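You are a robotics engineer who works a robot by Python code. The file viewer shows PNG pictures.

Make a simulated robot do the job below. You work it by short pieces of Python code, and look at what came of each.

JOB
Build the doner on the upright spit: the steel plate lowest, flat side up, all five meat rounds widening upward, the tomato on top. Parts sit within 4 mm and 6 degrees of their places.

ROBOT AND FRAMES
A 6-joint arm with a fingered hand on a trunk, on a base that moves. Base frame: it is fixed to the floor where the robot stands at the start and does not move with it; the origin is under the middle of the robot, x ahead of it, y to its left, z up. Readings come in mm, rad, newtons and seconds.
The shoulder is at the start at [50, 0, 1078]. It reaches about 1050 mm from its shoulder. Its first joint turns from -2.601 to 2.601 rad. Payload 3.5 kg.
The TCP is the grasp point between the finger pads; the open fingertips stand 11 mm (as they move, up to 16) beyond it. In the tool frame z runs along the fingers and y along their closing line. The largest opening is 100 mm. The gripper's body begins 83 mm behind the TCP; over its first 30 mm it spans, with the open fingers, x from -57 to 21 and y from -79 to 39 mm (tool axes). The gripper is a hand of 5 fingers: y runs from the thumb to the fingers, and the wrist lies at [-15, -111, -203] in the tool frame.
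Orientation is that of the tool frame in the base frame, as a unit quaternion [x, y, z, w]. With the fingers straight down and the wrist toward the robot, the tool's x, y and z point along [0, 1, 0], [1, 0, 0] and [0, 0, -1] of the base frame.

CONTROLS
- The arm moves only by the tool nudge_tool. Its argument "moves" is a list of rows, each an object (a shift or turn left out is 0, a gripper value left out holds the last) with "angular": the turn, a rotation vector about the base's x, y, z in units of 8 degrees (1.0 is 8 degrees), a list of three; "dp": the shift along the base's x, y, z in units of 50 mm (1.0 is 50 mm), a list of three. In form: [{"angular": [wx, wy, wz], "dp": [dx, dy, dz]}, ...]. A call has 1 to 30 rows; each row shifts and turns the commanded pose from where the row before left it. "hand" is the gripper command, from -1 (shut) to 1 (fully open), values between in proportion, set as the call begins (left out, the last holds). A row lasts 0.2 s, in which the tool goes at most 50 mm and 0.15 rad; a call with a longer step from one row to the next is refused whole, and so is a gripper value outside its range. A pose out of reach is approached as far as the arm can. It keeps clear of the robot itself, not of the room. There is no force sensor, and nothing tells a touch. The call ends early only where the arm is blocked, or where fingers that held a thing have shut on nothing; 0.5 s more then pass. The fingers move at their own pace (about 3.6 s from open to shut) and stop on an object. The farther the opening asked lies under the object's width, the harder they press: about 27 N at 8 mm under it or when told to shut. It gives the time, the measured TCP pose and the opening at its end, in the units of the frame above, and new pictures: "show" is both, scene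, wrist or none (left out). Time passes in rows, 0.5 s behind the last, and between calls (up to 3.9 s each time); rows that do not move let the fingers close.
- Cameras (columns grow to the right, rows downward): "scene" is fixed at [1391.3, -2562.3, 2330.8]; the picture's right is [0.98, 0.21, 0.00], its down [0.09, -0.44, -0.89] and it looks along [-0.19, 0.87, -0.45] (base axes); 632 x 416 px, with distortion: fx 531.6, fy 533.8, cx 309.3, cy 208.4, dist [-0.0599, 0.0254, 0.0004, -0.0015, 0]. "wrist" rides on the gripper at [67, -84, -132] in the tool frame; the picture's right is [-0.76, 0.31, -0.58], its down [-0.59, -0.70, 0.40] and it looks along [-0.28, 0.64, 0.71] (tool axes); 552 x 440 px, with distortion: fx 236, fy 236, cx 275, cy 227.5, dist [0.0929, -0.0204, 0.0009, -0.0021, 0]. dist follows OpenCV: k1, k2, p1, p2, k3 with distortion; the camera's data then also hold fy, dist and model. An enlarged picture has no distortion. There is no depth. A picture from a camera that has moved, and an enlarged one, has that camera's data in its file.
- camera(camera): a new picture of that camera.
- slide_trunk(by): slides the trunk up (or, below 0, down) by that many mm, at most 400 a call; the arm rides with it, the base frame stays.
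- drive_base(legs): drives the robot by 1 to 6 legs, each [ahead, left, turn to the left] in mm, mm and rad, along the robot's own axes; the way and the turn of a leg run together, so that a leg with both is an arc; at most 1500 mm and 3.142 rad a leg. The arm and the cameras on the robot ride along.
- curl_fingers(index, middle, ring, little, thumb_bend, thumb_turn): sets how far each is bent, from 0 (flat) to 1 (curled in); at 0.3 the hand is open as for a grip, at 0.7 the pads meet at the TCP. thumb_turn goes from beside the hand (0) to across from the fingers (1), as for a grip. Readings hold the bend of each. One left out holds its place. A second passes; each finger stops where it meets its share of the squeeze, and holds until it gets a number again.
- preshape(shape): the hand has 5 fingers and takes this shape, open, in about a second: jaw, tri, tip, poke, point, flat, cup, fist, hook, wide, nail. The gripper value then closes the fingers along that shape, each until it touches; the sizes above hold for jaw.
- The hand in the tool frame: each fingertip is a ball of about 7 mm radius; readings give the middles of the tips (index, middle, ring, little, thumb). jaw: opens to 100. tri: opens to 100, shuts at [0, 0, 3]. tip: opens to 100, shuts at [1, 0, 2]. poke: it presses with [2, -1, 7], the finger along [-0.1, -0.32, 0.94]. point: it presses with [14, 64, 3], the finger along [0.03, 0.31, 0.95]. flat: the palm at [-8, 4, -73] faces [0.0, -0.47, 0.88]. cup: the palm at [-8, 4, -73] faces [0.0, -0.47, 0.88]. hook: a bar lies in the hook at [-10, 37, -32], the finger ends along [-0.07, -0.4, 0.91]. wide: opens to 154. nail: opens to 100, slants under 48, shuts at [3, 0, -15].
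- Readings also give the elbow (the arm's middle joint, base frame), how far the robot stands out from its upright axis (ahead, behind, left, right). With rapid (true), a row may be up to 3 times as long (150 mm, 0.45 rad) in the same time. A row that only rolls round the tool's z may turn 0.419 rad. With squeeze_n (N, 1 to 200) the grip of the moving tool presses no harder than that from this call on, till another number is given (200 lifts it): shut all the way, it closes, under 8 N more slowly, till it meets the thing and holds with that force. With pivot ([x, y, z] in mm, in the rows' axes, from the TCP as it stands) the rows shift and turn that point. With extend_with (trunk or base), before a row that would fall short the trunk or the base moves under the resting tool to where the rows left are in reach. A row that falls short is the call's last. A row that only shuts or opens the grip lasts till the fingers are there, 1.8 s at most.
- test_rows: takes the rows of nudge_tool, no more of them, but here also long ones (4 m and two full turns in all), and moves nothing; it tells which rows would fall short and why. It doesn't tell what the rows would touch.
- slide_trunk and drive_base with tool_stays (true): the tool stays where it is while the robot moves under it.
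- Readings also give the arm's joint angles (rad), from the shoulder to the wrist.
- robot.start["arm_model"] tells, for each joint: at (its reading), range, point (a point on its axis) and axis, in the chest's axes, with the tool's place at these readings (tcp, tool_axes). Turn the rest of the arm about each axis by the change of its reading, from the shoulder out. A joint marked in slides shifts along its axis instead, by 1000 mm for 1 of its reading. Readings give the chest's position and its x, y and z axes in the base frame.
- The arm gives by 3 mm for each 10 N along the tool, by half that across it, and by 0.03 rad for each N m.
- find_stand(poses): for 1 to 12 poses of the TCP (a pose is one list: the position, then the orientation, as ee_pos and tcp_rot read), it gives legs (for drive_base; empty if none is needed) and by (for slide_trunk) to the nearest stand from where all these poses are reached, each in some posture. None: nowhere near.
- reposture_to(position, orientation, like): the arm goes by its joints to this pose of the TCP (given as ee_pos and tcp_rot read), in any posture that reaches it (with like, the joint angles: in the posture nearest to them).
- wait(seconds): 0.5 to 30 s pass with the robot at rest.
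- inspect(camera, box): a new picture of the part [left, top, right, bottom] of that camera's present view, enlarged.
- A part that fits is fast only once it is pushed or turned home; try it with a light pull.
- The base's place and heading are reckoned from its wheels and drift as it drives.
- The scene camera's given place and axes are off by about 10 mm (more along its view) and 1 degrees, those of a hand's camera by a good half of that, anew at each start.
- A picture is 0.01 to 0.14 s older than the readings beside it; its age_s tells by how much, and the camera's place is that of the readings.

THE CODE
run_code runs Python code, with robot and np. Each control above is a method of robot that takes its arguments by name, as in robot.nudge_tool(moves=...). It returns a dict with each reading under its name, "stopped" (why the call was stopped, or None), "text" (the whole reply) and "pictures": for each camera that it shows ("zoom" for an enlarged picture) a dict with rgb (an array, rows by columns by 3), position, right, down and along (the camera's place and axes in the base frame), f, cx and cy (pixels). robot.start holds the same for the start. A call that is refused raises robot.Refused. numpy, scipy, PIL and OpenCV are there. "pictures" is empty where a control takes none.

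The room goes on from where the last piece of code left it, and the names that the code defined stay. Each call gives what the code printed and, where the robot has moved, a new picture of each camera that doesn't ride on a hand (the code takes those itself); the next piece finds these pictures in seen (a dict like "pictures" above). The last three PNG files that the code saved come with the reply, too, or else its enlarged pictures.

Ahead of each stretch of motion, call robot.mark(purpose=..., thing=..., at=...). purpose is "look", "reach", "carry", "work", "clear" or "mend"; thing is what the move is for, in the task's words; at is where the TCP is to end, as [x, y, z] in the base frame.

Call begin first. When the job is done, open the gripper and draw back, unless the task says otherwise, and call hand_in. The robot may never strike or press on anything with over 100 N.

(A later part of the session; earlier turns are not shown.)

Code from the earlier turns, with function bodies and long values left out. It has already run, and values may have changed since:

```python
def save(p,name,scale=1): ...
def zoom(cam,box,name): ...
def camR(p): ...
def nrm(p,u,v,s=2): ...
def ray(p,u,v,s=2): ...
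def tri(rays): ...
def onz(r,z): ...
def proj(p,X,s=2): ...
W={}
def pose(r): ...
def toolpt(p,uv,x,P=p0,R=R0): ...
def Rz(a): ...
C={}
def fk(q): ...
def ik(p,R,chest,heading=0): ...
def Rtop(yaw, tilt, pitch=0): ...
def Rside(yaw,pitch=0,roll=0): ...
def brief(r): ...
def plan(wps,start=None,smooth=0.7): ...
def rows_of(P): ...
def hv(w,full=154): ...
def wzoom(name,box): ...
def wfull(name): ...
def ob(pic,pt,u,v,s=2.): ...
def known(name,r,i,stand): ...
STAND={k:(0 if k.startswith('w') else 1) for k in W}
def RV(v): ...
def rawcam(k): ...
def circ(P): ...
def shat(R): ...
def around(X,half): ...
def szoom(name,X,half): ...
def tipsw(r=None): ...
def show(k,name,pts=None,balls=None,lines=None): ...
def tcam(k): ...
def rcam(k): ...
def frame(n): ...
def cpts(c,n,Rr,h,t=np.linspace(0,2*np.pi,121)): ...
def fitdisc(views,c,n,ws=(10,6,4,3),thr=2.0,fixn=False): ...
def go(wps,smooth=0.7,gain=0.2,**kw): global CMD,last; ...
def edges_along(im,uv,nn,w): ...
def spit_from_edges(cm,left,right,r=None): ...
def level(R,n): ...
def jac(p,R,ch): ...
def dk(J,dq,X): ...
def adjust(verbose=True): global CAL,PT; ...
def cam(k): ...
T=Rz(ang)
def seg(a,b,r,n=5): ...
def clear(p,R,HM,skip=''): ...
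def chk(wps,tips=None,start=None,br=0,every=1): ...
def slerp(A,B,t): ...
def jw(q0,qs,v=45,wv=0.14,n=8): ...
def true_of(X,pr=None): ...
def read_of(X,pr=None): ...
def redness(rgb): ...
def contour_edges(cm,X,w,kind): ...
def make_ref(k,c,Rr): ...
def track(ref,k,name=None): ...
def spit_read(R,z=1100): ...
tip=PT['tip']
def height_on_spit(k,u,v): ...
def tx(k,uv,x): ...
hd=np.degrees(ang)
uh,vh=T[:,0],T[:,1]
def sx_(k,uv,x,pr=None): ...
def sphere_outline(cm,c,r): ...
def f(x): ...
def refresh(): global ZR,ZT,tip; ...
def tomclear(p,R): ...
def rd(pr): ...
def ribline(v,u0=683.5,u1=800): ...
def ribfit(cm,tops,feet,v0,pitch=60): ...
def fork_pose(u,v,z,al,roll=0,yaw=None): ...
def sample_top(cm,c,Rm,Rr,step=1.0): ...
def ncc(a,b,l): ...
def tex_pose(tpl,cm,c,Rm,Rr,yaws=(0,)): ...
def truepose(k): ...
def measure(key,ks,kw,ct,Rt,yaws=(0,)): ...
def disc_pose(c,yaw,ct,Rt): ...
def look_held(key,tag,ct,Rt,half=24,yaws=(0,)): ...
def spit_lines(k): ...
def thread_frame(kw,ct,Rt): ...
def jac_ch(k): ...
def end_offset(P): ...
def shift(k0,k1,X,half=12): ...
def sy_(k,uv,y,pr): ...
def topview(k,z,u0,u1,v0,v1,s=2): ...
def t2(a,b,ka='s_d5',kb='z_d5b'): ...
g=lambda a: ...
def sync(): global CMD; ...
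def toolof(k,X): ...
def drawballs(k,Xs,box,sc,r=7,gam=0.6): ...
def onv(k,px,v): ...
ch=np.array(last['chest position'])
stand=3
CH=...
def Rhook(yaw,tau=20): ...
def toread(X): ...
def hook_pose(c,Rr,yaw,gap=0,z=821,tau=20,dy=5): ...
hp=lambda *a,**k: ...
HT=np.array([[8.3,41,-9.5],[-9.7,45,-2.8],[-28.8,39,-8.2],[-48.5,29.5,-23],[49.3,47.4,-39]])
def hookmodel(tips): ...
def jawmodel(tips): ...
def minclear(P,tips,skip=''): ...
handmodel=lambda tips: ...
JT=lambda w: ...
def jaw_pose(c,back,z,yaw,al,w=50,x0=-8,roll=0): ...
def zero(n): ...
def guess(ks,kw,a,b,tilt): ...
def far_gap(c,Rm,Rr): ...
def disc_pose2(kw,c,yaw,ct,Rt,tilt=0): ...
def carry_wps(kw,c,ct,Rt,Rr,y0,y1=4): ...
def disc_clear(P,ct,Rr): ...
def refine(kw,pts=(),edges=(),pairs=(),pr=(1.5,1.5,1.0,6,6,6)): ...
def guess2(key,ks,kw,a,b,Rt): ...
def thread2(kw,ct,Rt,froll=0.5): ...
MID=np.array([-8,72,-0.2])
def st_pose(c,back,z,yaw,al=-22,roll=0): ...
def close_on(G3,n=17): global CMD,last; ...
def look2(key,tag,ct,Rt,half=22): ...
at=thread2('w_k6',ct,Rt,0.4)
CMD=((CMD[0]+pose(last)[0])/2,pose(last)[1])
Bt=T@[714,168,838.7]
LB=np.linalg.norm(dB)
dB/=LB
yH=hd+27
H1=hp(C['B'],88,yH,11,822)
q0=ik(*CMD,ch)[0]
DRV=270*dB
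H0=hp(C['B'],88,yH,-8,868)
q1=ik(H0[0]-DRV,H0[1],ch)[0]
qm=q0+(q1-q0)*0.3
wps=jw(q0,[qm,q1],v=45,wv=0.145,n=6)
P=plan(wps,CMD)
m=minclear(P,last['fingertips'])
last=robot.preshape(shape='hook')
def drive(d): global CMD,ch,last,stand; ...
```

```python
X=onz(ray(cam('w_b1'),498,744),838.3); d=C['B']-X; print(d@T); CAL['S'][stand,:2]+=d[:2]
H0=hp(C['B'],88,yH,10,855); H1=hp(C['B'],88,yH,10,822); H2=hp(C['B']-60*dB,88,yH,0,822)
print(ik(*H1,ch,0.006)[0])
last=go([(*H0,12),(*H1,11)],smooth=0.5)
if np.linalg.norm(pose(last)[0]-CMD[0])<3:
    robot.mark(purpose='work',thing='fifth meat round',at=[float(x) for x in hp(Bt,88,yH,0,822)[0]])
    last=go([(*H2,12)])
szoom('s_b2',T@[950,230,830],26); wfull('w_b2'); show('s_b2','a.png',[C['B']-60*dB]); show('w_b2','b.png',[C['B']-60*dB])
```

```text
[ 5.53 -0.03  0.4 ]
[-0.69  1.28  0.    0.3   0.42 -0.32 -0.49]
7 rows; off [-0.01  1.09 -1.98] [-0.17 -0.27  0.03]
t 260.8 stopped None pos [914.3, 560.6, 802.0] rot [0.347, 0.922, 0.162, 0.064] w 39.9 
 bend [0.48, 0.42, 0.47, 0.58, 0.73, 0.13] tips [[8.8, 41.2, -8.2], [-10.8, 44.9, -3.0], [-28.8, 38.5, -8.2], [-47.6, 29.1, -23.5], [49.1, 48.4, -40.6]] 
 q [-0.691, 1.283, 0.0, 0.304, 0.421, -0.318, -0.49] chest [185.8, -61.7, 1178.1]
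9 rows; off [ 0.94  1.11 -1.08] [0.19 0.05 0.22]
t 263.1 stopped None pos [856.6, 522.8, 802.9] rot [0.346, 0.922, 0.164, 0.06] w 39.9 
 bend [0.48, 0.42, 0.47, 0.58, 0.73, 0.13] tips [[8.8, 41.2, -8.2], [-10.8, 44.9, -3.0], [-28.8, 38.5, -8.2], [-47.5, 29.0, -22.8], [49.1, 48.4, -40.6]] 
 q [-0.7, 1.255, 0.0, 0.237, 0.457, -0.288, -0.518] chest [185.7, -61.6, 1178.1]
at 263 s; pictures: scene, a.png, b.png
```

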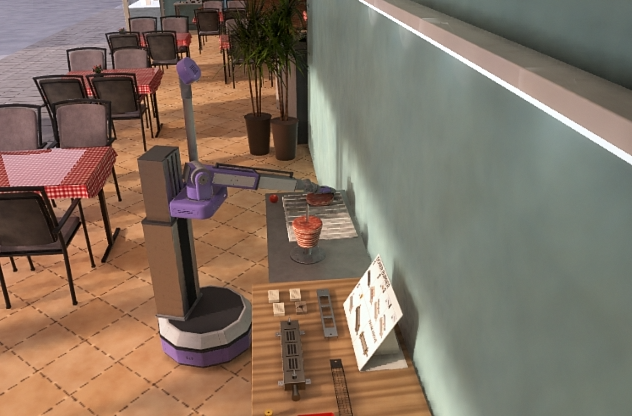

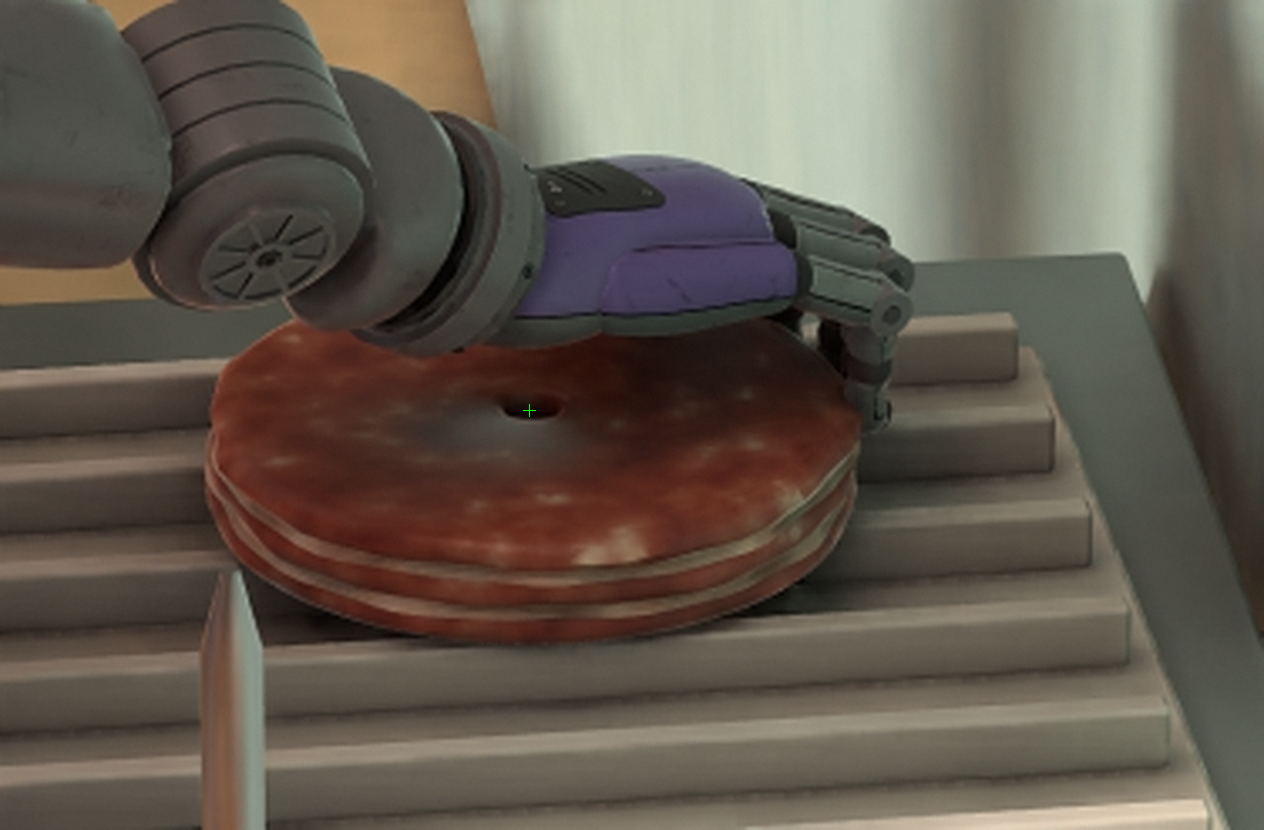

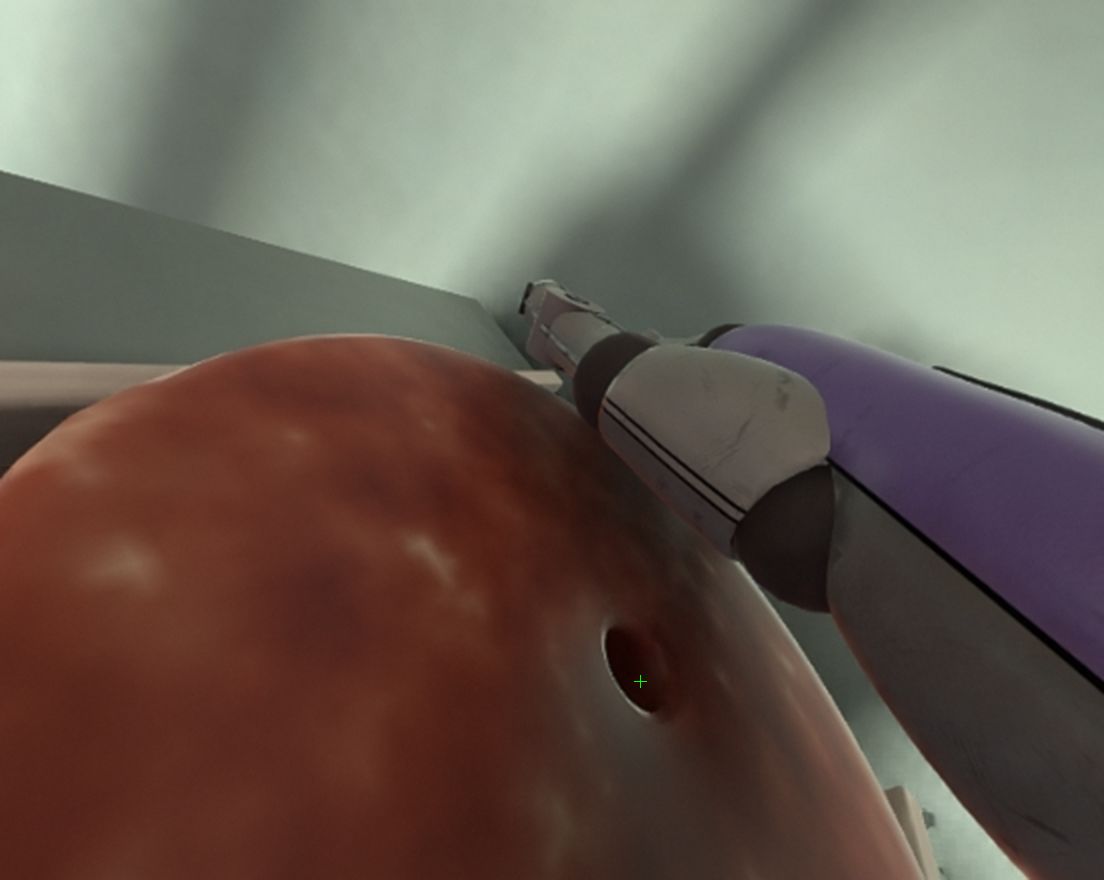

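```python
d=-196*dB; drive(Rz(-0.006)@d)
szoom('s_b3',T@[730,180,830],26); wfull('w_b3'); show('s_b3','a.png',[Bt]); show('w_b3','b.png',[Bt])
```

```text
t 270.4 stopped None pos [694.1, 420.2, 801.3] rot [0.348, 0.921, 0.164, 0.061] w 40.1 
 bend [0.49, 0.42, 0.47, 0.58, 0.73, 0.13] tips [[8.2, 40.4, -10.9], [-10.8, 44.9, -3.0], [-28.8, 38.5, -8.2], [-48.0, 27.5, -22.0], [49.1, 48.4, -40.6]] 
 q [-0.7, 1.253, 0.0, 0.237, 0.456, -0.288, -0.517] chest [20.5, -160.5, 1179.5]
[20.0, -160.8, -0.001]
at 270 s; pictures: scene, a.png, b.png
```

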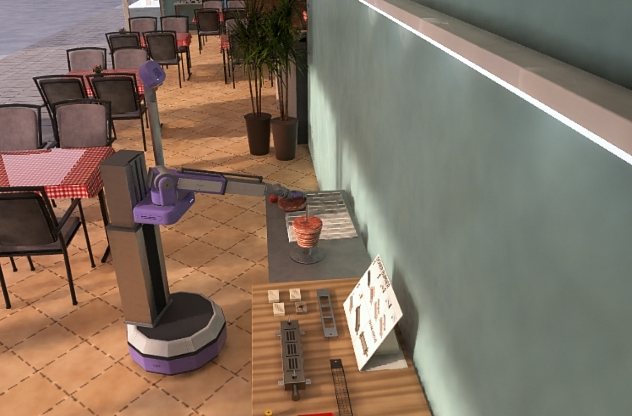

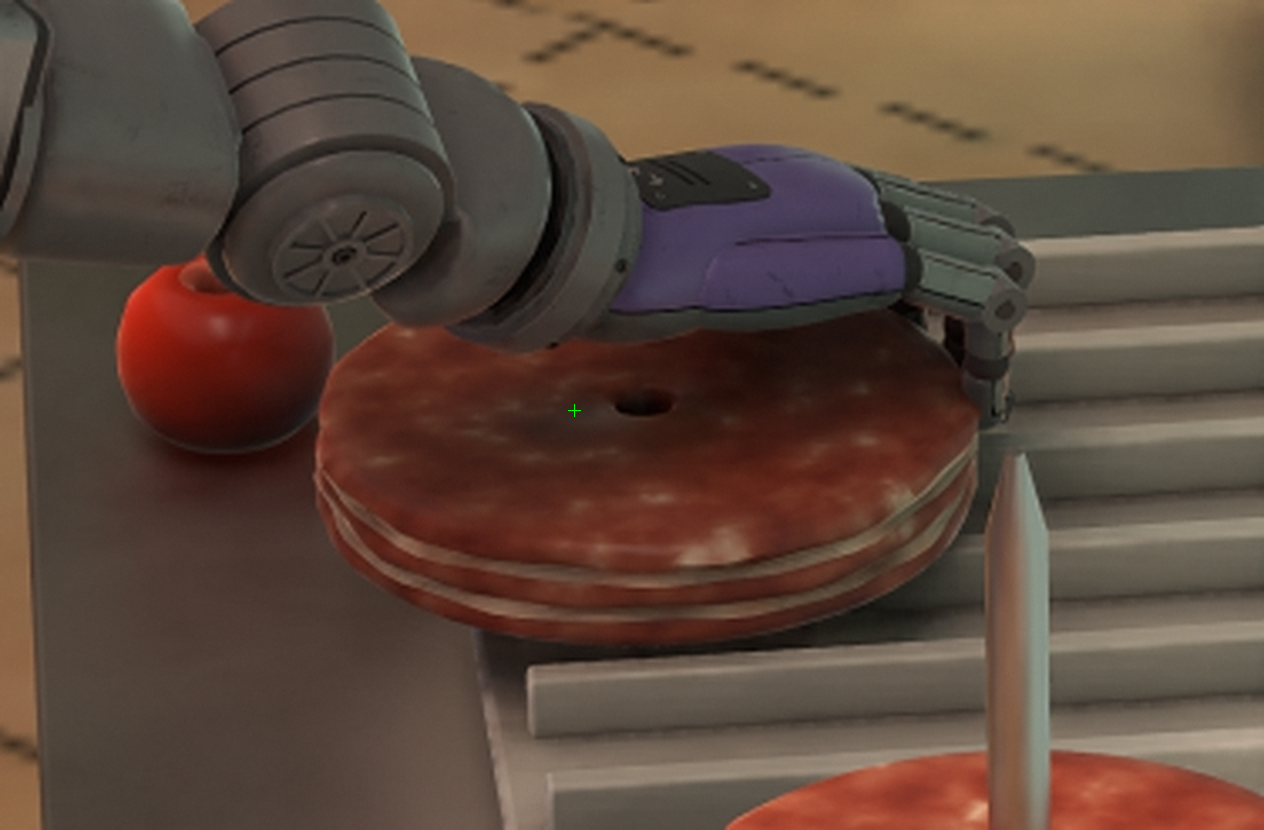

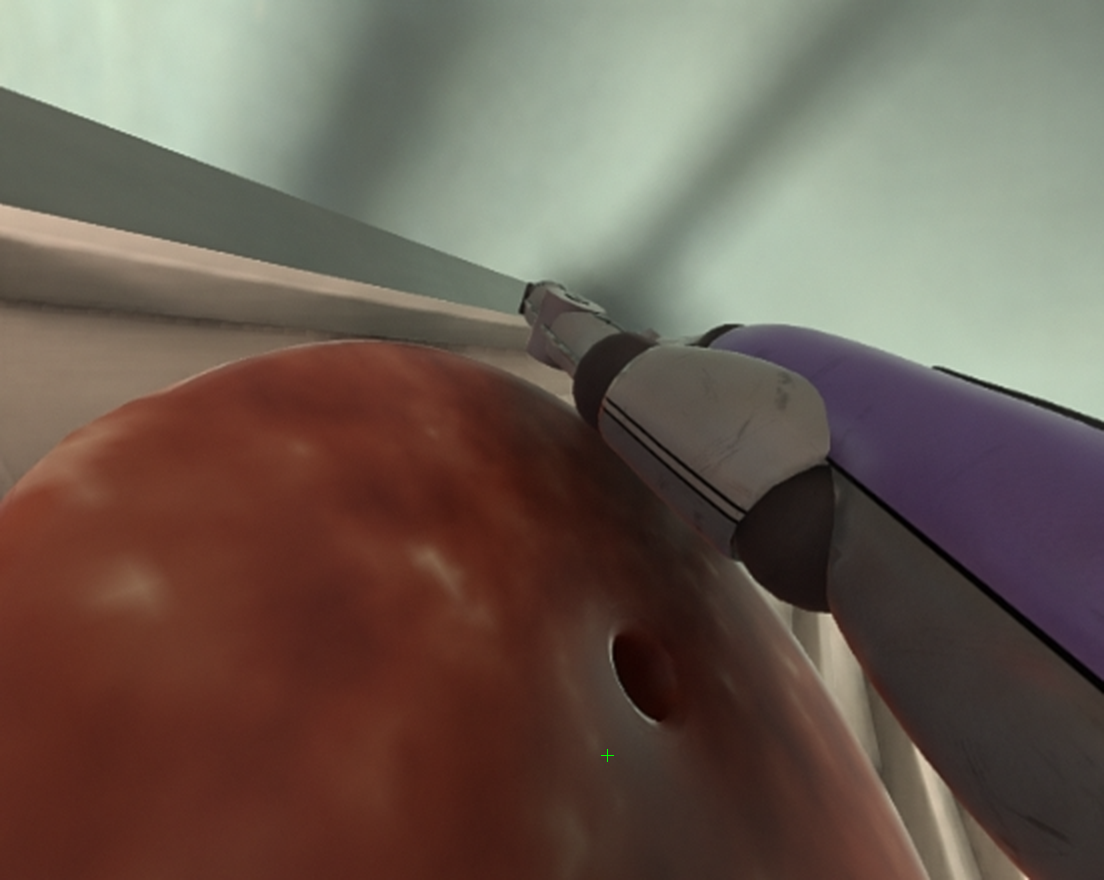

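```python
print('rib foot',onz(ray(cam('s_b3'),534,738),790.8)@T)
Bn=onz(ray(cam('s_b3'),644,401),838.7); X=onz(ray(cam('w_b3'),645,677),838.3); d=Bn-X; print(Bn@T,d@T); CAL['S'][stand,:2]+=d[:2]; print(CAL['S'])
Bt=T@[712,168,838.7]; dd=Bt-Bn; print(dd@T)
assert np.linalg.norm(dd)<28
last=go([(CMD[0]+dd+[0,0,1],None,7)])
szoom('s_b4',T@[700,180,830],26); show('s_b4','a.png',[Bt])
```

```text
rib foot [697.69  72.34 790.8 ]
[732.98 171.41 838.7 ] [-1.53  2.85  0.4 ]
[[-0.72 -1.99  1.41]
 [ 1.19 -0.72  1.34]
 [-0.    0.   -0.  ]
 [-1.83 -1.91  0.  ]
 [ 3.48 -0.35  0.  ]
 [ 1.19  1.94  0.  ]]
[-20.98  -3.41   0.  ]
6 rows; off [ 0.42 -1.11  0.3 ] [0.07 0.19 0.14]
t 271.9 stopped None pos [675.4, 409.8, 802.6] rot [0.347, 0.921, 0.164, 0.059] w 40.1 
 bend [0.48, 0.42, 0.47, 0.58, 0.73, 0.13] tips [[8.9, 39.6, -10.6], [-10.8, 44.9, -3.0], [-28.8, 38.5, -8.2], [-47.7, 27.7, -22.8], [49.1, 48.4, -40.6]] 
 q [-0.709, 1.246, 0.0, 0.218, 0.452, -0.279, -0.508] chest [20.9, -160.4, 1179.4]
at 272 s; pictures: scene, a.png
```

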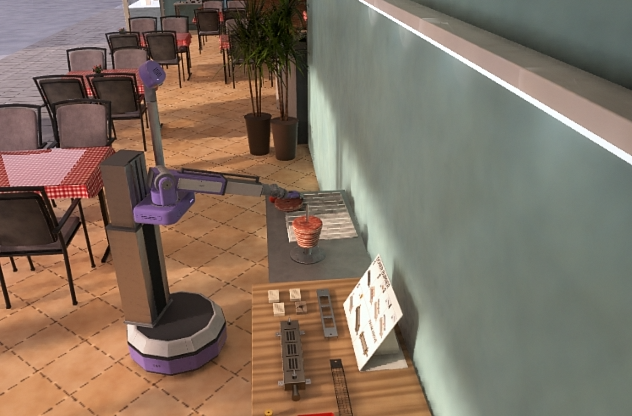

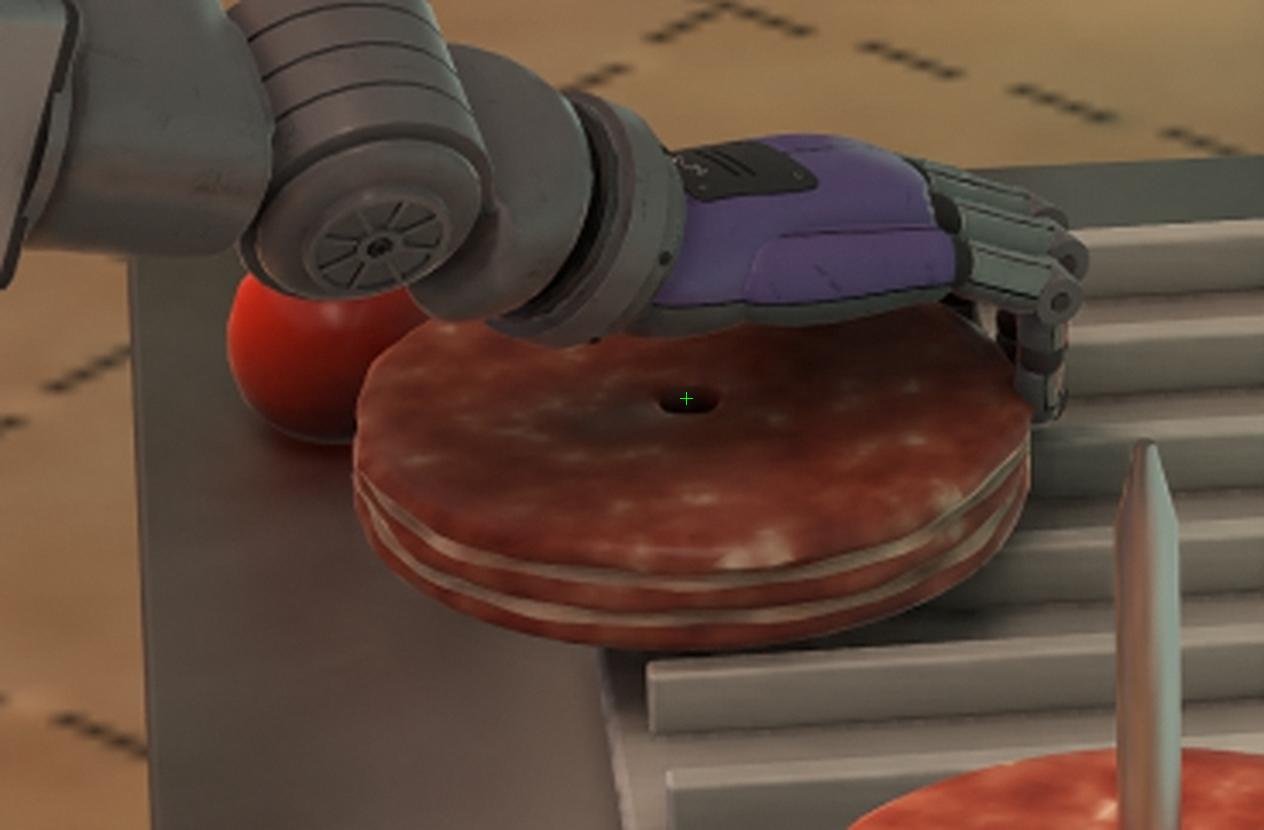

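```python
C['B']=onz(ray(cam('s_b4'),688,399),838.7); print(C['B']@T)
yB=hd+3
G0=st_pose(C['B'],108,809,yB)
U0=(CMD[0]+5*dB+[0,0,48],CMD[1])
q0=ik(*U0,ch)[0]; q1=ik(G0[0]+[0,0,58]-10*uh,G0[1],ch)[0]; print(q0,q1,ik(*G0,ch)[0])
qm=q0+(q1-q0)*0.45; qm[1]=1.315; qm[3]-=0.005
wps=[(*U0,20)]+jw(q0,[qm,q1],v=45,wv=0.145)+[(*G0,16)]
P=plan(wps,CMD); m=minclear(P[4:],HT); print(len(P),m)
if min(m.values())<9: chk(wps,tips=HT,every=2)
else:
    robot.mark(purpose='reach',thing='fifth meat round',at=[float(x) for x in st_pose(C['B'],38,796.6,yB)[0]])
    last=go(wps); last=robot.preshape(shape='jaw')
    last=robot.curl_fingers(index=0.187,middle=0.226,ring=0.19,little=0.225); brief(last); print(tipsw()@T)
    szoom('s_m1',T@[600,165,815],18); wzoom('z_m1',[265,125,405,265]); show('z_m1','b.png'); show('s_m1','a.png')
```

```text
[712.42 167.17 838.7 ]
[-0.71  1.31  0.    0.21  0.37 -0.34 -0.42] [-1.09  1.12  0.    0.03 -1.68 -0.72 -1.19] [-1.08  1.03  0.    0.06 -1.79 -0.72 -1.05]
31 {'B': -6, 'tom': 29, 'table': 10}
[675. 411. 802.] [572. 270. 955.] [-0.71  1.24  0.    0.22  0.45 -0.28 -0.51] {'table': 30, 'B': -1}
[676. 411. 815.] [573. 270. 967.] [-0.71  1.26  0.    0.22  0.43 -0.29 -0.48] {'table': 43, 'B': 2}
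[675. 411. 845.] [ 571.  273. 1000.] [-0.71  1.31  0.    0.21  0.35 -0.34 -0.44] {'B': 21}
[654. 401. 844.] [ 546.  278. 1009.] [-0.74  1.31  0.    0.19  0.17 -0.38 -0.5 ] {'B': 14}
[635. 387. 843.] [ 517.  283. 1014.] [-0.78  1.31  0.    0.17 -0.03 -0.41 -0.57] {'B': 7}
[619. 372. 849.] [ 488.  287. 1020.] [-0.82  1.31  0.    0.15 -0.23 -0.45 -0.65] {'tom': 33, 'B': 2}
[607. 357. 860.] [ 459.  288. 1025.] [-0.86  1.32  0.    0.13 -0.42 -0.49 -0.72] {'tom': 30, 'B': -2}
[596. 342. 869.] [ 430.  288. 1023.] [-0.89  1.3   0.    0.12 -0.62 -0.53 -0.79] {'table': 40, 'tom': 44, 'B': 2}
[582. 326. 870.] [ 402.  284. 1009.] [-0.93  1.27  0.    0.1  -0.81 -0.56 -0.86] {'table': 26, 'B': -4}
[568. 313. 876.] [373. 278. 996.] [-0.97  1.24  0.    0.08 -1.01 -0.6  -0.94] {'table': 23, 'B': -6}
[553. 305. 889.] [345. 271. 985.] [-1.    1.21  0.    0.07 -1.2  -0.63 -1.01] {'table': 30, 'B': 6}
[535. 303. 906.] [317. 261. 974.] [-1.04  1.17  0.    0.05 -1.4  -0.67 -1.08] {'B': 24}
[513. 306. 925.] [291. 251. 964.] [-1.08  1.14  0.    0.03 -1.6  -0.71 -1.15] {}
[505. 309. 916.] [283. 246. 943.] [-1.09  1.09  0.    0.04 -1.72 -0.72 -1.14] {'B': 44}
[510. 311. 886.] [288. 247. 913.] [-1.08  1.05  0.    0.05 -1.77 -0.72 -1.07] {'table': 20, 'B': 26}
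[511. 311. 876.] [290. 248. 903.] [-1.08  1.03  0.    0.06 -1.79 -0.72 -1.05] {'table': 10, 'B': 24}
[511. 311. 876.] [290. 248. 903.] [-1.08  1.03  0.    0.06 -1.79 -0.72 -1.05] {'table': 10, 'B': 24}
would fall short: row 28, 29 (row 28: the arm would meet the robot's body; short by 15.0 mm and 0.0 rad; the last pose is in reach with the trunk moved by -50.0 mm; with extend_with the robot looks for a place from which the rows are in reach)
at 272 s; pictures: scene
```

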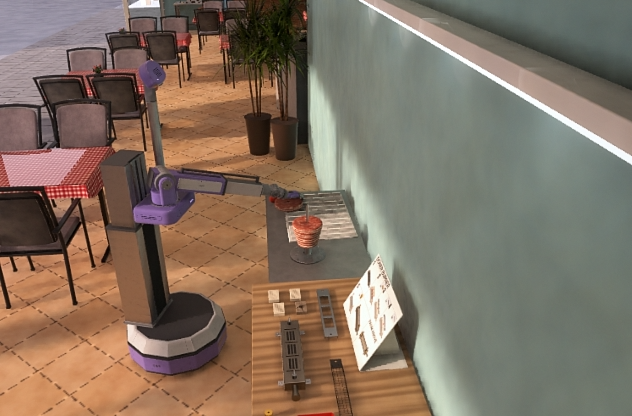

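```python
robot.mark(purpose='reach',thing='fifth meat round',at=[float(x) for x in st_pose(C['B'],38,796.6,yB)[0]])
last=go([(CMD[0]+5*dB+[0,0,30],None,16),(CMD[0]+[0,0,62],None,20)],smooth=0.5)
drive(-90*dB)
G0=st_pose(C['B'],110,809,yB)
q0=ik(*CMD,ch)[0]; q1=ik(G0[0]+[0,0,50]-12*uh,G0[1],ch)[0]; print(q0,q1,ik(*G0,ch)[0])
qm=q0+(q1-q0)*0.5; qm[1]=1.355; qm[3]-=0.025
wps=jw(q0,[qm,q1],v=45,wv=0.145)+[(*G0,16)]
P=chk(wps,tips=HT,every=2)
print(robot.test_rows(moves=rows_of([CMD,P[8],P[16],P[-1],st_pose(C['B'],100,796,yB),st_pose(C['B'],38,796,yB)]))['text'].split('\n')[0])
```

```text
6 rows; off [-0.86  0.41 -0.86] [-0.01 -0.04 -0.03]
t 273.4 stopped None pos [674.2, 411.1, 863.5] rot [0.348, 0.921, 0.164, 0.061] w 40.0 
 bend [0.49, 0.42, 0.47, 0.58, 0.73, 0.13] tips [[7.6, 40.3, -10.0], [-10.8, 44.9, -3.0], [-28.8, 38.5, -8.2], [-47.7, 27.7, -22.8], [49.1, 48.4, -40.6]] 
 q [-0.709, 1.33, 0.0, 0.201, 0.346, -0.354, -0.396] chest [20.6, -160.6, 1179.5]
t 274.6 stopped None pos [597.6, 366.8, 862.0] rot [0.348, 0.921, 0.164, 0.061] w 40.0 
 bend [0.49, 0.42, 0.47, 0.58, 0.73, 0.13] tips [[7.6, 40.3, -10.0], [-10.8, 44.9, -3.0], [-28.8, 38.5, -8.2], [-47.7, 27.7, -22.8], [49.1, 48.4, -40.6]] 
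 q [-0.71, 1.33, 0.0, 0.201, 0.344, -0.353, -0.396] chest [-56.0, -207.1, 1177.7]
[-53.1, -212.5, -0.001]
[-0.71  1.33  0.    0.2   0.34 -0.35 -0.39] [-1.01  1.17  0.    0.1  -1.67 -0.64 -1.25] [-1.    1.1   0.    0.13 -1.77 -0.64 -1.13]
[598. 367. 862.] [ 494.  226. 1014.] [-0.71  1.33  0.    0.2   0.34 -0.35 -0.39] {'B': 33}
[593. 363. 861.] [ 487.  227. 1017.] [-0.72  1.33  0.    0.2   0.27 -0.36 -0.42] {'B': 32}
[580. 350. 860.] [ 466.  232. 1024.] [-0.75  1.34  0.    0.18  0.09 -0.39 -0.5 ] {'B': 30}
[571. 336. 865.] [ 443.  236. 1030.] [-0.78  1.34  0.    0.17 -0.1  -0.42 -0.58] {'B': 27}
[564. 322. 875.] [ 421.  239. 1037.] [-0.81  1.35  0.    0.15 -0.29 -0.45 -0.66] {'B': 28}
[559. 309. 891.] [ 398.  241. 1043.] [-0.84  1.35  0.    0.14 -0.49 -0.47 -0.74] {'B': 35}
[555. 298. 907.] [ 377.  242. 1045.] [-0.86  1.35  0.    0.13 -0.68 -0.5  -0.83] {'B': 42}
[549. 290. 906.] [ 357.  245. 1028.] [-0.89  1.32  0.    0.12 -0.87 -0.53 -0.91] {'B': 35}
[542. 286. 906.] [ 338.  247. 1009.] [-0.92  1.28  0.    0.11 -1.07 -0.56 -0.99] {'B': 34}
[532. 288. 911.] [319. 247. 991.] [-0.95  1.25  0.    0.11 -1.25 -0.59 -1.07] {'B': 36}
[519. 294. 917.] [299. 246. 973.] [-0.98  1.21  0.    0.1  -1.45 -0.61 -1.15] {'B': 43}
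[503. 304. 922.] [281. 245. 955.] [-1.    1.18  0.    0.1  -1.63 -0.64 -1.23] {}
[504. 309. 901.] [282. 246. 928.] [-1.    1.13  0.    0.11 -1.72 -0.64 -1.19] {'table': 35, 'B': 36}
[509. 310. 877.] [287. 247. 904.] [-1.    1.1   0.    0.13 -1.77 -0.64 -1.13] {'table': 12, 'B': 26}
[509. 310. 876.] [288. 247. 903.] [-1.    1.1   0.    0.13 -1.77 -0.64 -1.13] {'table': 10, 'B': 26}
every row is in reach
every row is in reach
at 275 s; pictures: scene
```

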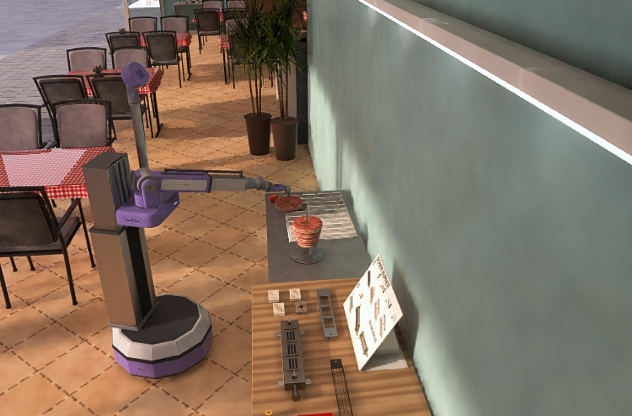

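```python
last=go(wps); last=robot.preshape(shape='jaw')
last=robot.curl_fingers(index=0.187,middle=0.226,ring=0.19,little=0.225); brief(last); print(tipsw()@T)
szoom('s_m1',T@[610,165,815],20); wzoom('z_m1',[200,100,405,305]); show('z_m1','b.png',[C['B']]); show('s_m1','a.png',[C['B']])
```

```text
27 rows; off [-2.4  -4.22  0.27] [-0.04  0.06  0.09]
t 280.4 stopped None pos [506.9, 306.2, 876.1] rot [-0.458, 0.322, -0.477, 0.678] w 39.8 
 bend [0.48, 0.42, 0.47, 0.58, 0.73, 0.13] tips [[9.4, 40.9, -9.8], [-10.7, 44.2, -2.8], [-28.8, 38.5, -8.2], [-47.7, 27.7, -22.8], [49.1, 48.4, -40.6]] 
 q [-0.991, 1.101, 0.0, 0.124, -1.766, -0.637, -1.133] chest [-57.0, -207.5, 1178.5]
t 282.3 stopped None pos [507.0, 306.2, 876.0] rot [-0.458, 0.323, -0.477, 0.677] w 117.3 
 bend [0.18, 0.22, 0.18, 0.22, 0.09, 0.99] tips [[8.5, 73.0, -8.1], [-10.9, 70.2, 0.6], [-28.7, 73.4, -7.6], [-46.1, 59.9, -25.4], [4.3, -58.3, 3.1]] 
 q [-0.991, 1.101, 0.0, 0.124, -1.765, -0.637, -1.133] chest [-57.0, -207.5, 1178.5]
[[593.56 140.48 805.22]
 [599.57 160.22 811.06]
 [592.23 177.66 805.05]
 [569.81 193.92 810.97]
 [554.97 142.63 931.27]]
at 282 s; pictures: scene, b.png, a.png
```

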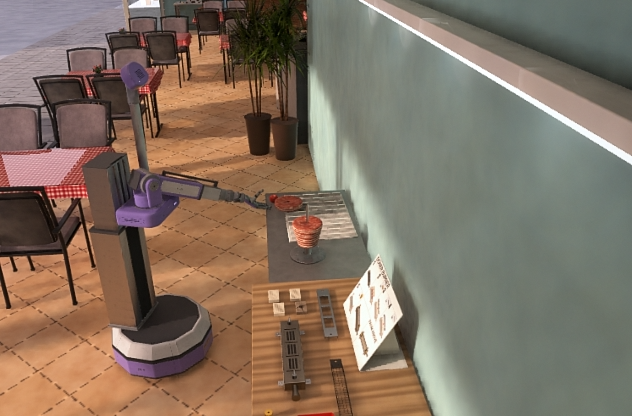

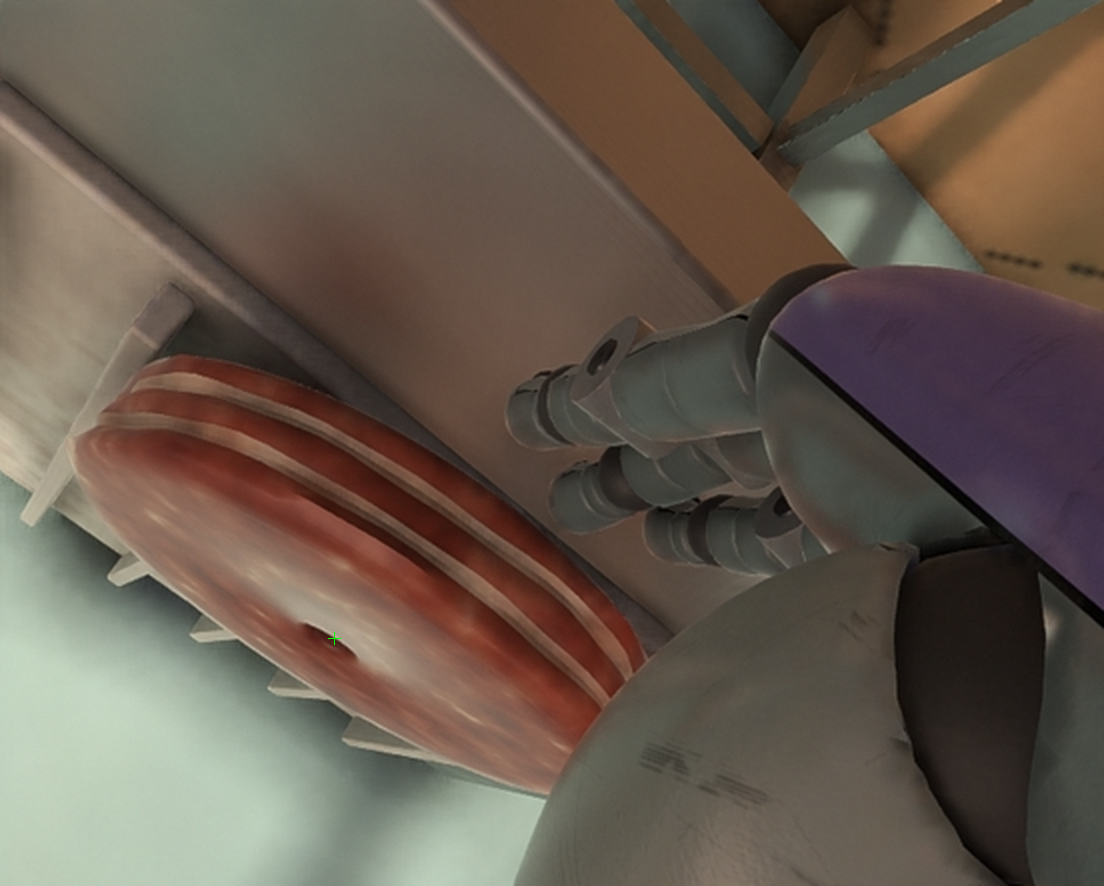

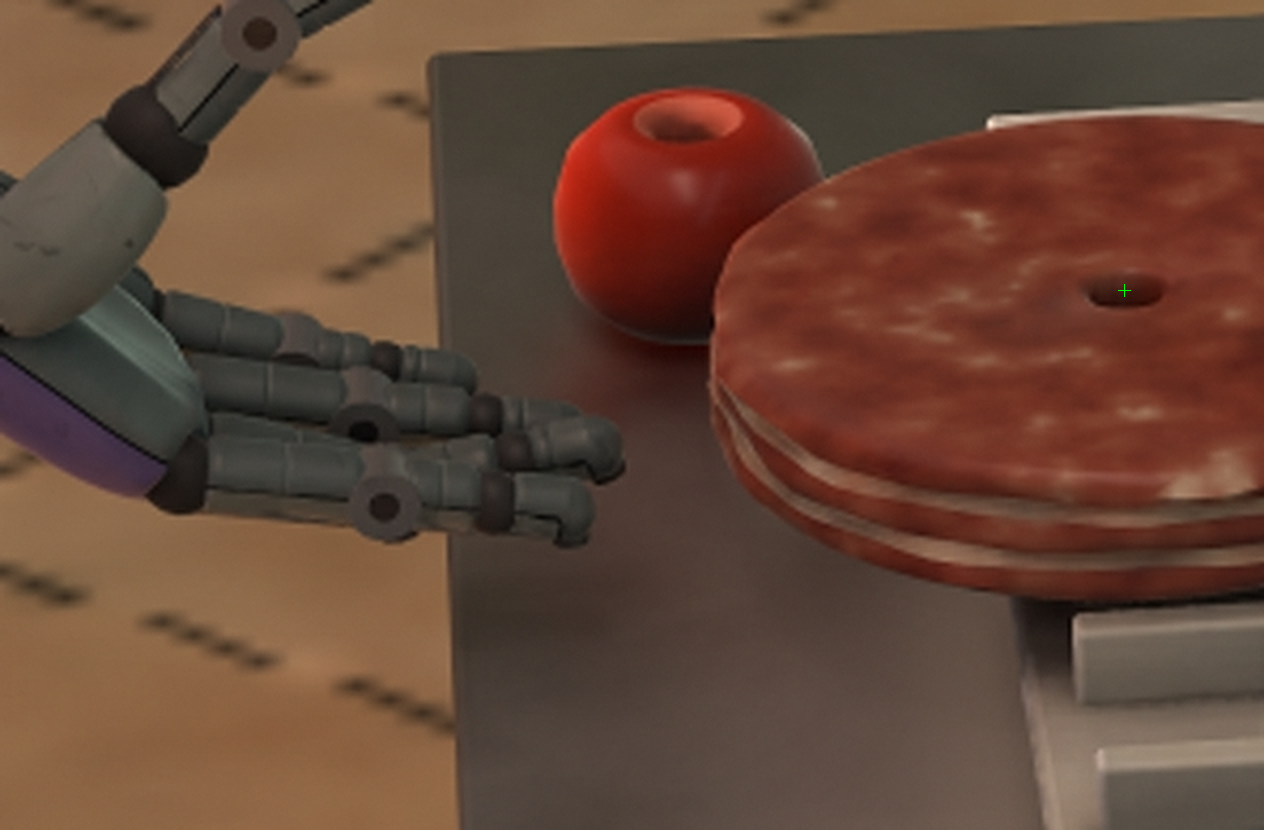

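```python
d=sync(); CMD=(CMD[0]+d,CMD[1]); print(pose(last)[0]-CMD[0])
foot=onz(ray(cam('s_m1'),1080,705),790.8); print(foot@T)
refine('z_m1',[('z_m1',C['B'],(330,641)),('z_m1',foot,(169,283))],[],[('s_m1',(384,507),'z_m1',(602,356)),('s_m1',(561,507),'z_m1',(544,415))],pr=(5,5,1.0,4,4,4))
key=tuple(W['z_m1'][0]); p1=truepose('z_m1')[0]; V_=CAL['V'].pop(key); p0=truepose('z_m1')[0]; print('tcp shift',(p1-p0)@T); CAL['V'][key]=V_
for n,a,b in[('idxPIP',(384,507),(602,356)),('ringPIP',(364,430),(783,510)),('idx',(561,507),(544,415)),('mid',(589,448),(584,497))]:
    X,e=tri([ray(cam('s_m1'),*a),ray(cam('z_m1'),*b)]); print(n,X@T,e,toolof('z_m1',X))
X,e=tri([ray(cam('s_k2'),529,535),ray(cam('z_k2'),615,237)]); print('C insertion idxPIP',X@T,e)
print('lip',onz(ray(cam('s_m1'),1028,720),790.8)@T)
```

```text
cmd offset [ 0.15 -0.8   1.5 ] [0.54 0.51 1.06]
[-1.97 -2.58 -1.39]
[697.41  71.69 790.8 ]
view [-1.51 -0.37 -0.13 -1.59  1.72 -0.36] res [ 0.4  -0.15 -0.24 -0.21  0.32  0.17]
tcp shift [-1.58  0.   -0.51]
idxPIP [555.44 128.97 814.62] [0.1, 0.1] [ 17.18  51.22 -40.06]
ringPIP [551.72 167.89 813.95] [0.58, 0.58] [-21.88  51.14 -41.88]
idx [592.22 140.25 807.09] [0.05, 0.05] [ 7.8  72.   -8.19]
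mid [598.6  159.13 811.08] [0.09, 0.09] [-10.73  70.99   0.13]
C insertion idxPIP [638.38  17.83 801.97] [0.21, 0.21]
lip [686.41  66.1  790.8 ]
at 282 s; pictures: scene
```

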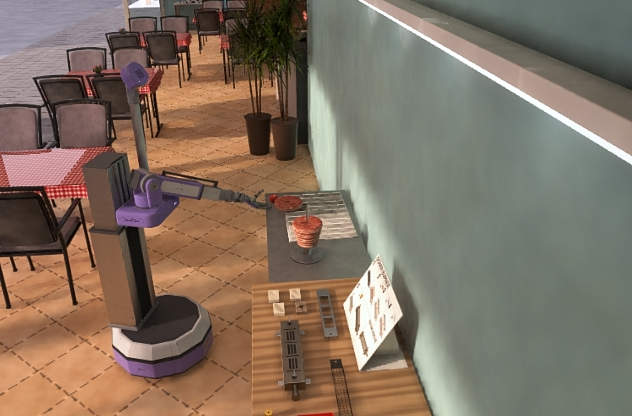

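```python
CAL['S'][stand,:2]+=(p1-p0)[:2]; CAL['V'].pop(key)
CMD=(np.r_[(CMD[0][:2]+pose(last)[0][:2])/2,pose(last)[0][2]],CMD[1]); p0_,R0=CMD
last=go([(p0_+T@[16,5,-12.1],R0,5.5),(p0_+T@[74.5,8,-12.3],R0,7)],smooth=0.5,gain=0); print(tipsw()@T)
szoom('s_m2',T@[660,165,815],20); wzoom('z_m2',[180,120,400,340]); show('z_m2','b.png'); show('s_m2','a.png',[C['B']])
```

```text
15 rows; off [ 1.14 -0.62  0.8 ] [-0.03  0.16 -0.04]
t 286.0 stopped None pos [578.2, 335.9, 864.5] rot [-0.458, 0.323, -0.477, 0.677] w 120.5 
 bend [0.15, 0.22, 0.2, 0.22, 0.09, 1.0] tips [[8.0, 75.3, -10.4], [-10.9, 70.2, 0.6], [-29.1, 72.5, -7.0], [-45.8, 59.9, -25.3], [3.9, -60.1, 3.6]] 
 q [-0.922, 1.129, 0.0, 0.187, -1.773, -0.569, -1.159] chest [-56.8, -207.4, 1178.5]
[[668.98 148.95 790.73]
 [676.3  168.25 799.56]
 [669.16 186.1  794.61]
 [646.65 201.65 799.51]
 [631.48 151.05 921.63]]
at 286 s; pictures: scene, b.png, a.png
```

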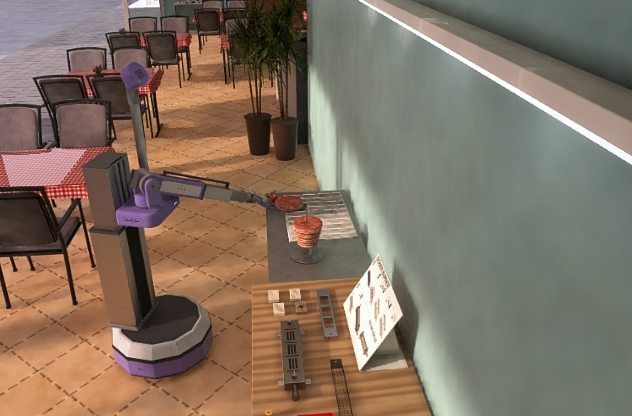

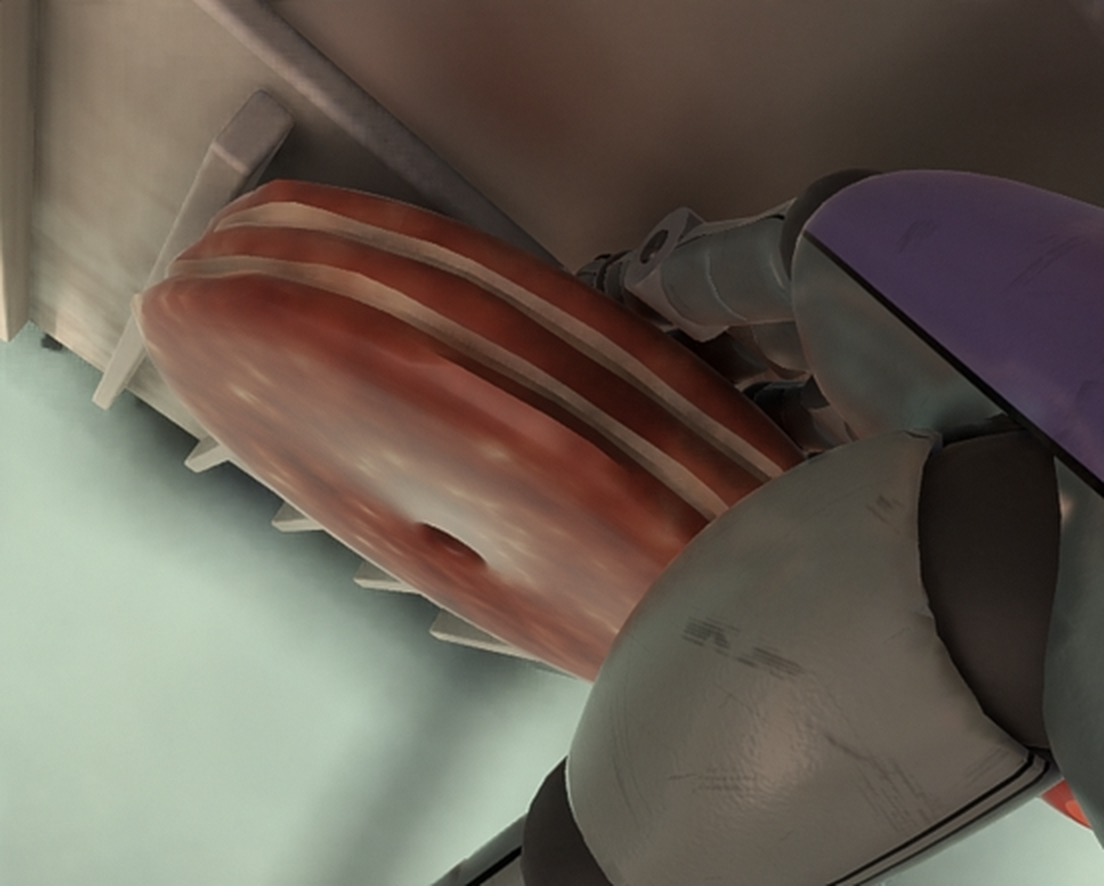

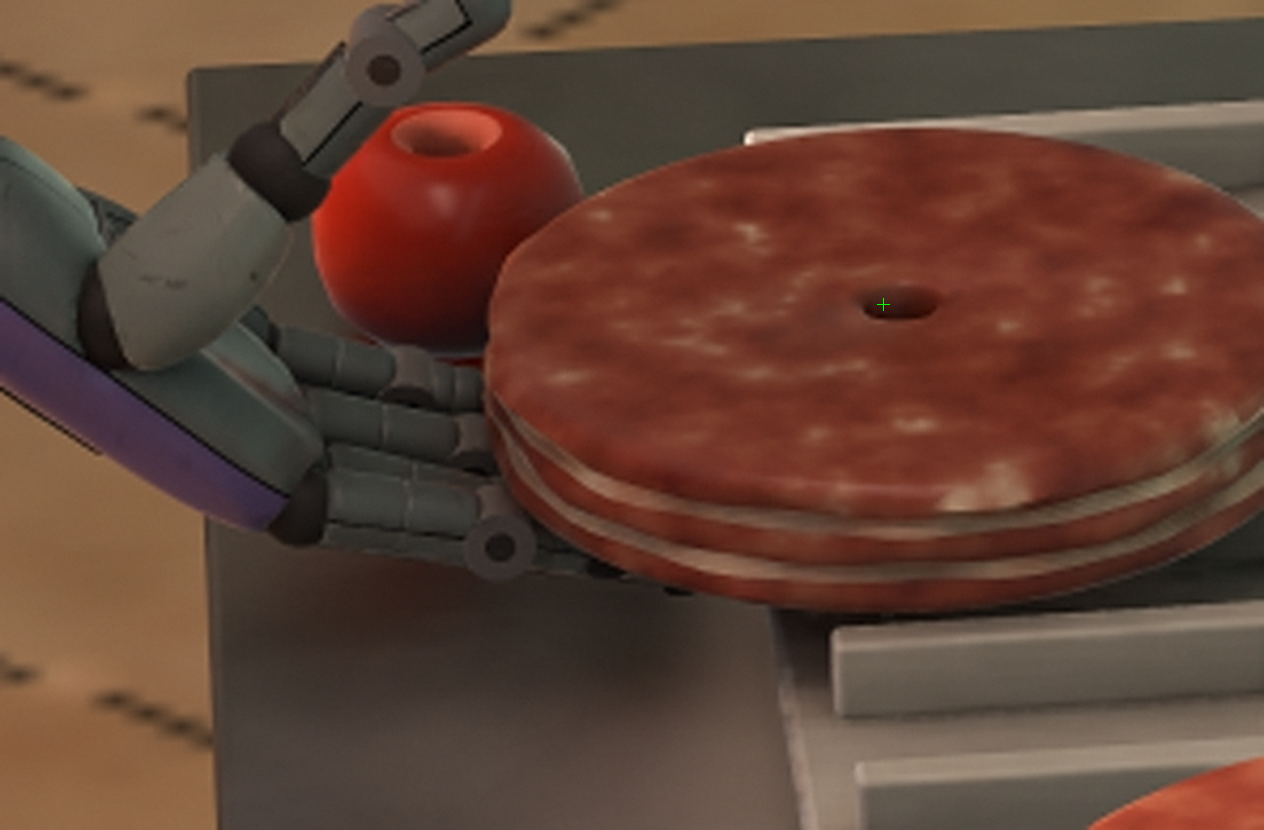

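```python
R3=Rside(yB,-2); Xm=CMD[0]+CMD[1]@MID+1*uh; Xm[2]=831; G3=(Xm-R3@[-8,23,4],R3); print(G3[0],ik(*G3,ch)[0])
close_on(G3)
szoom('s_m3',T@[690,165,830],22); wzoom('z_m3',[110,160,370,380]); show('z_m3','b.png'); show('s_m3','a.png',[C['B']])
```

```text
[598.7  344.2  853.85] [-0.88  1.24  0.    0.2  -0.93 -0.55 -1.96]
off [0.8  2.   0.25]
t 290.0 stopped None pos [599.5, 346.2, 854.1] rot [-0.57, 0.398, -0.414, 0.587] w 84.9 
 bend [0.34, 0.33, 0.33, 0.3, 0.41, 0.99] tips [[6.3, 51.9, 1.5], [-11.1, 53.3, 3.6], [-27.1, 53.3, 1.2], [-42.9, 52.5, -21.0], [0.3, -36.1, 2.6]] 
 q [-0.883, 1.243, 0.0, 0.199, -0.929, -0.557, -1.963] chest [-56.8, -206.8, 1179.0]
at 290 s; pictures: scene, b.png, a.png
```

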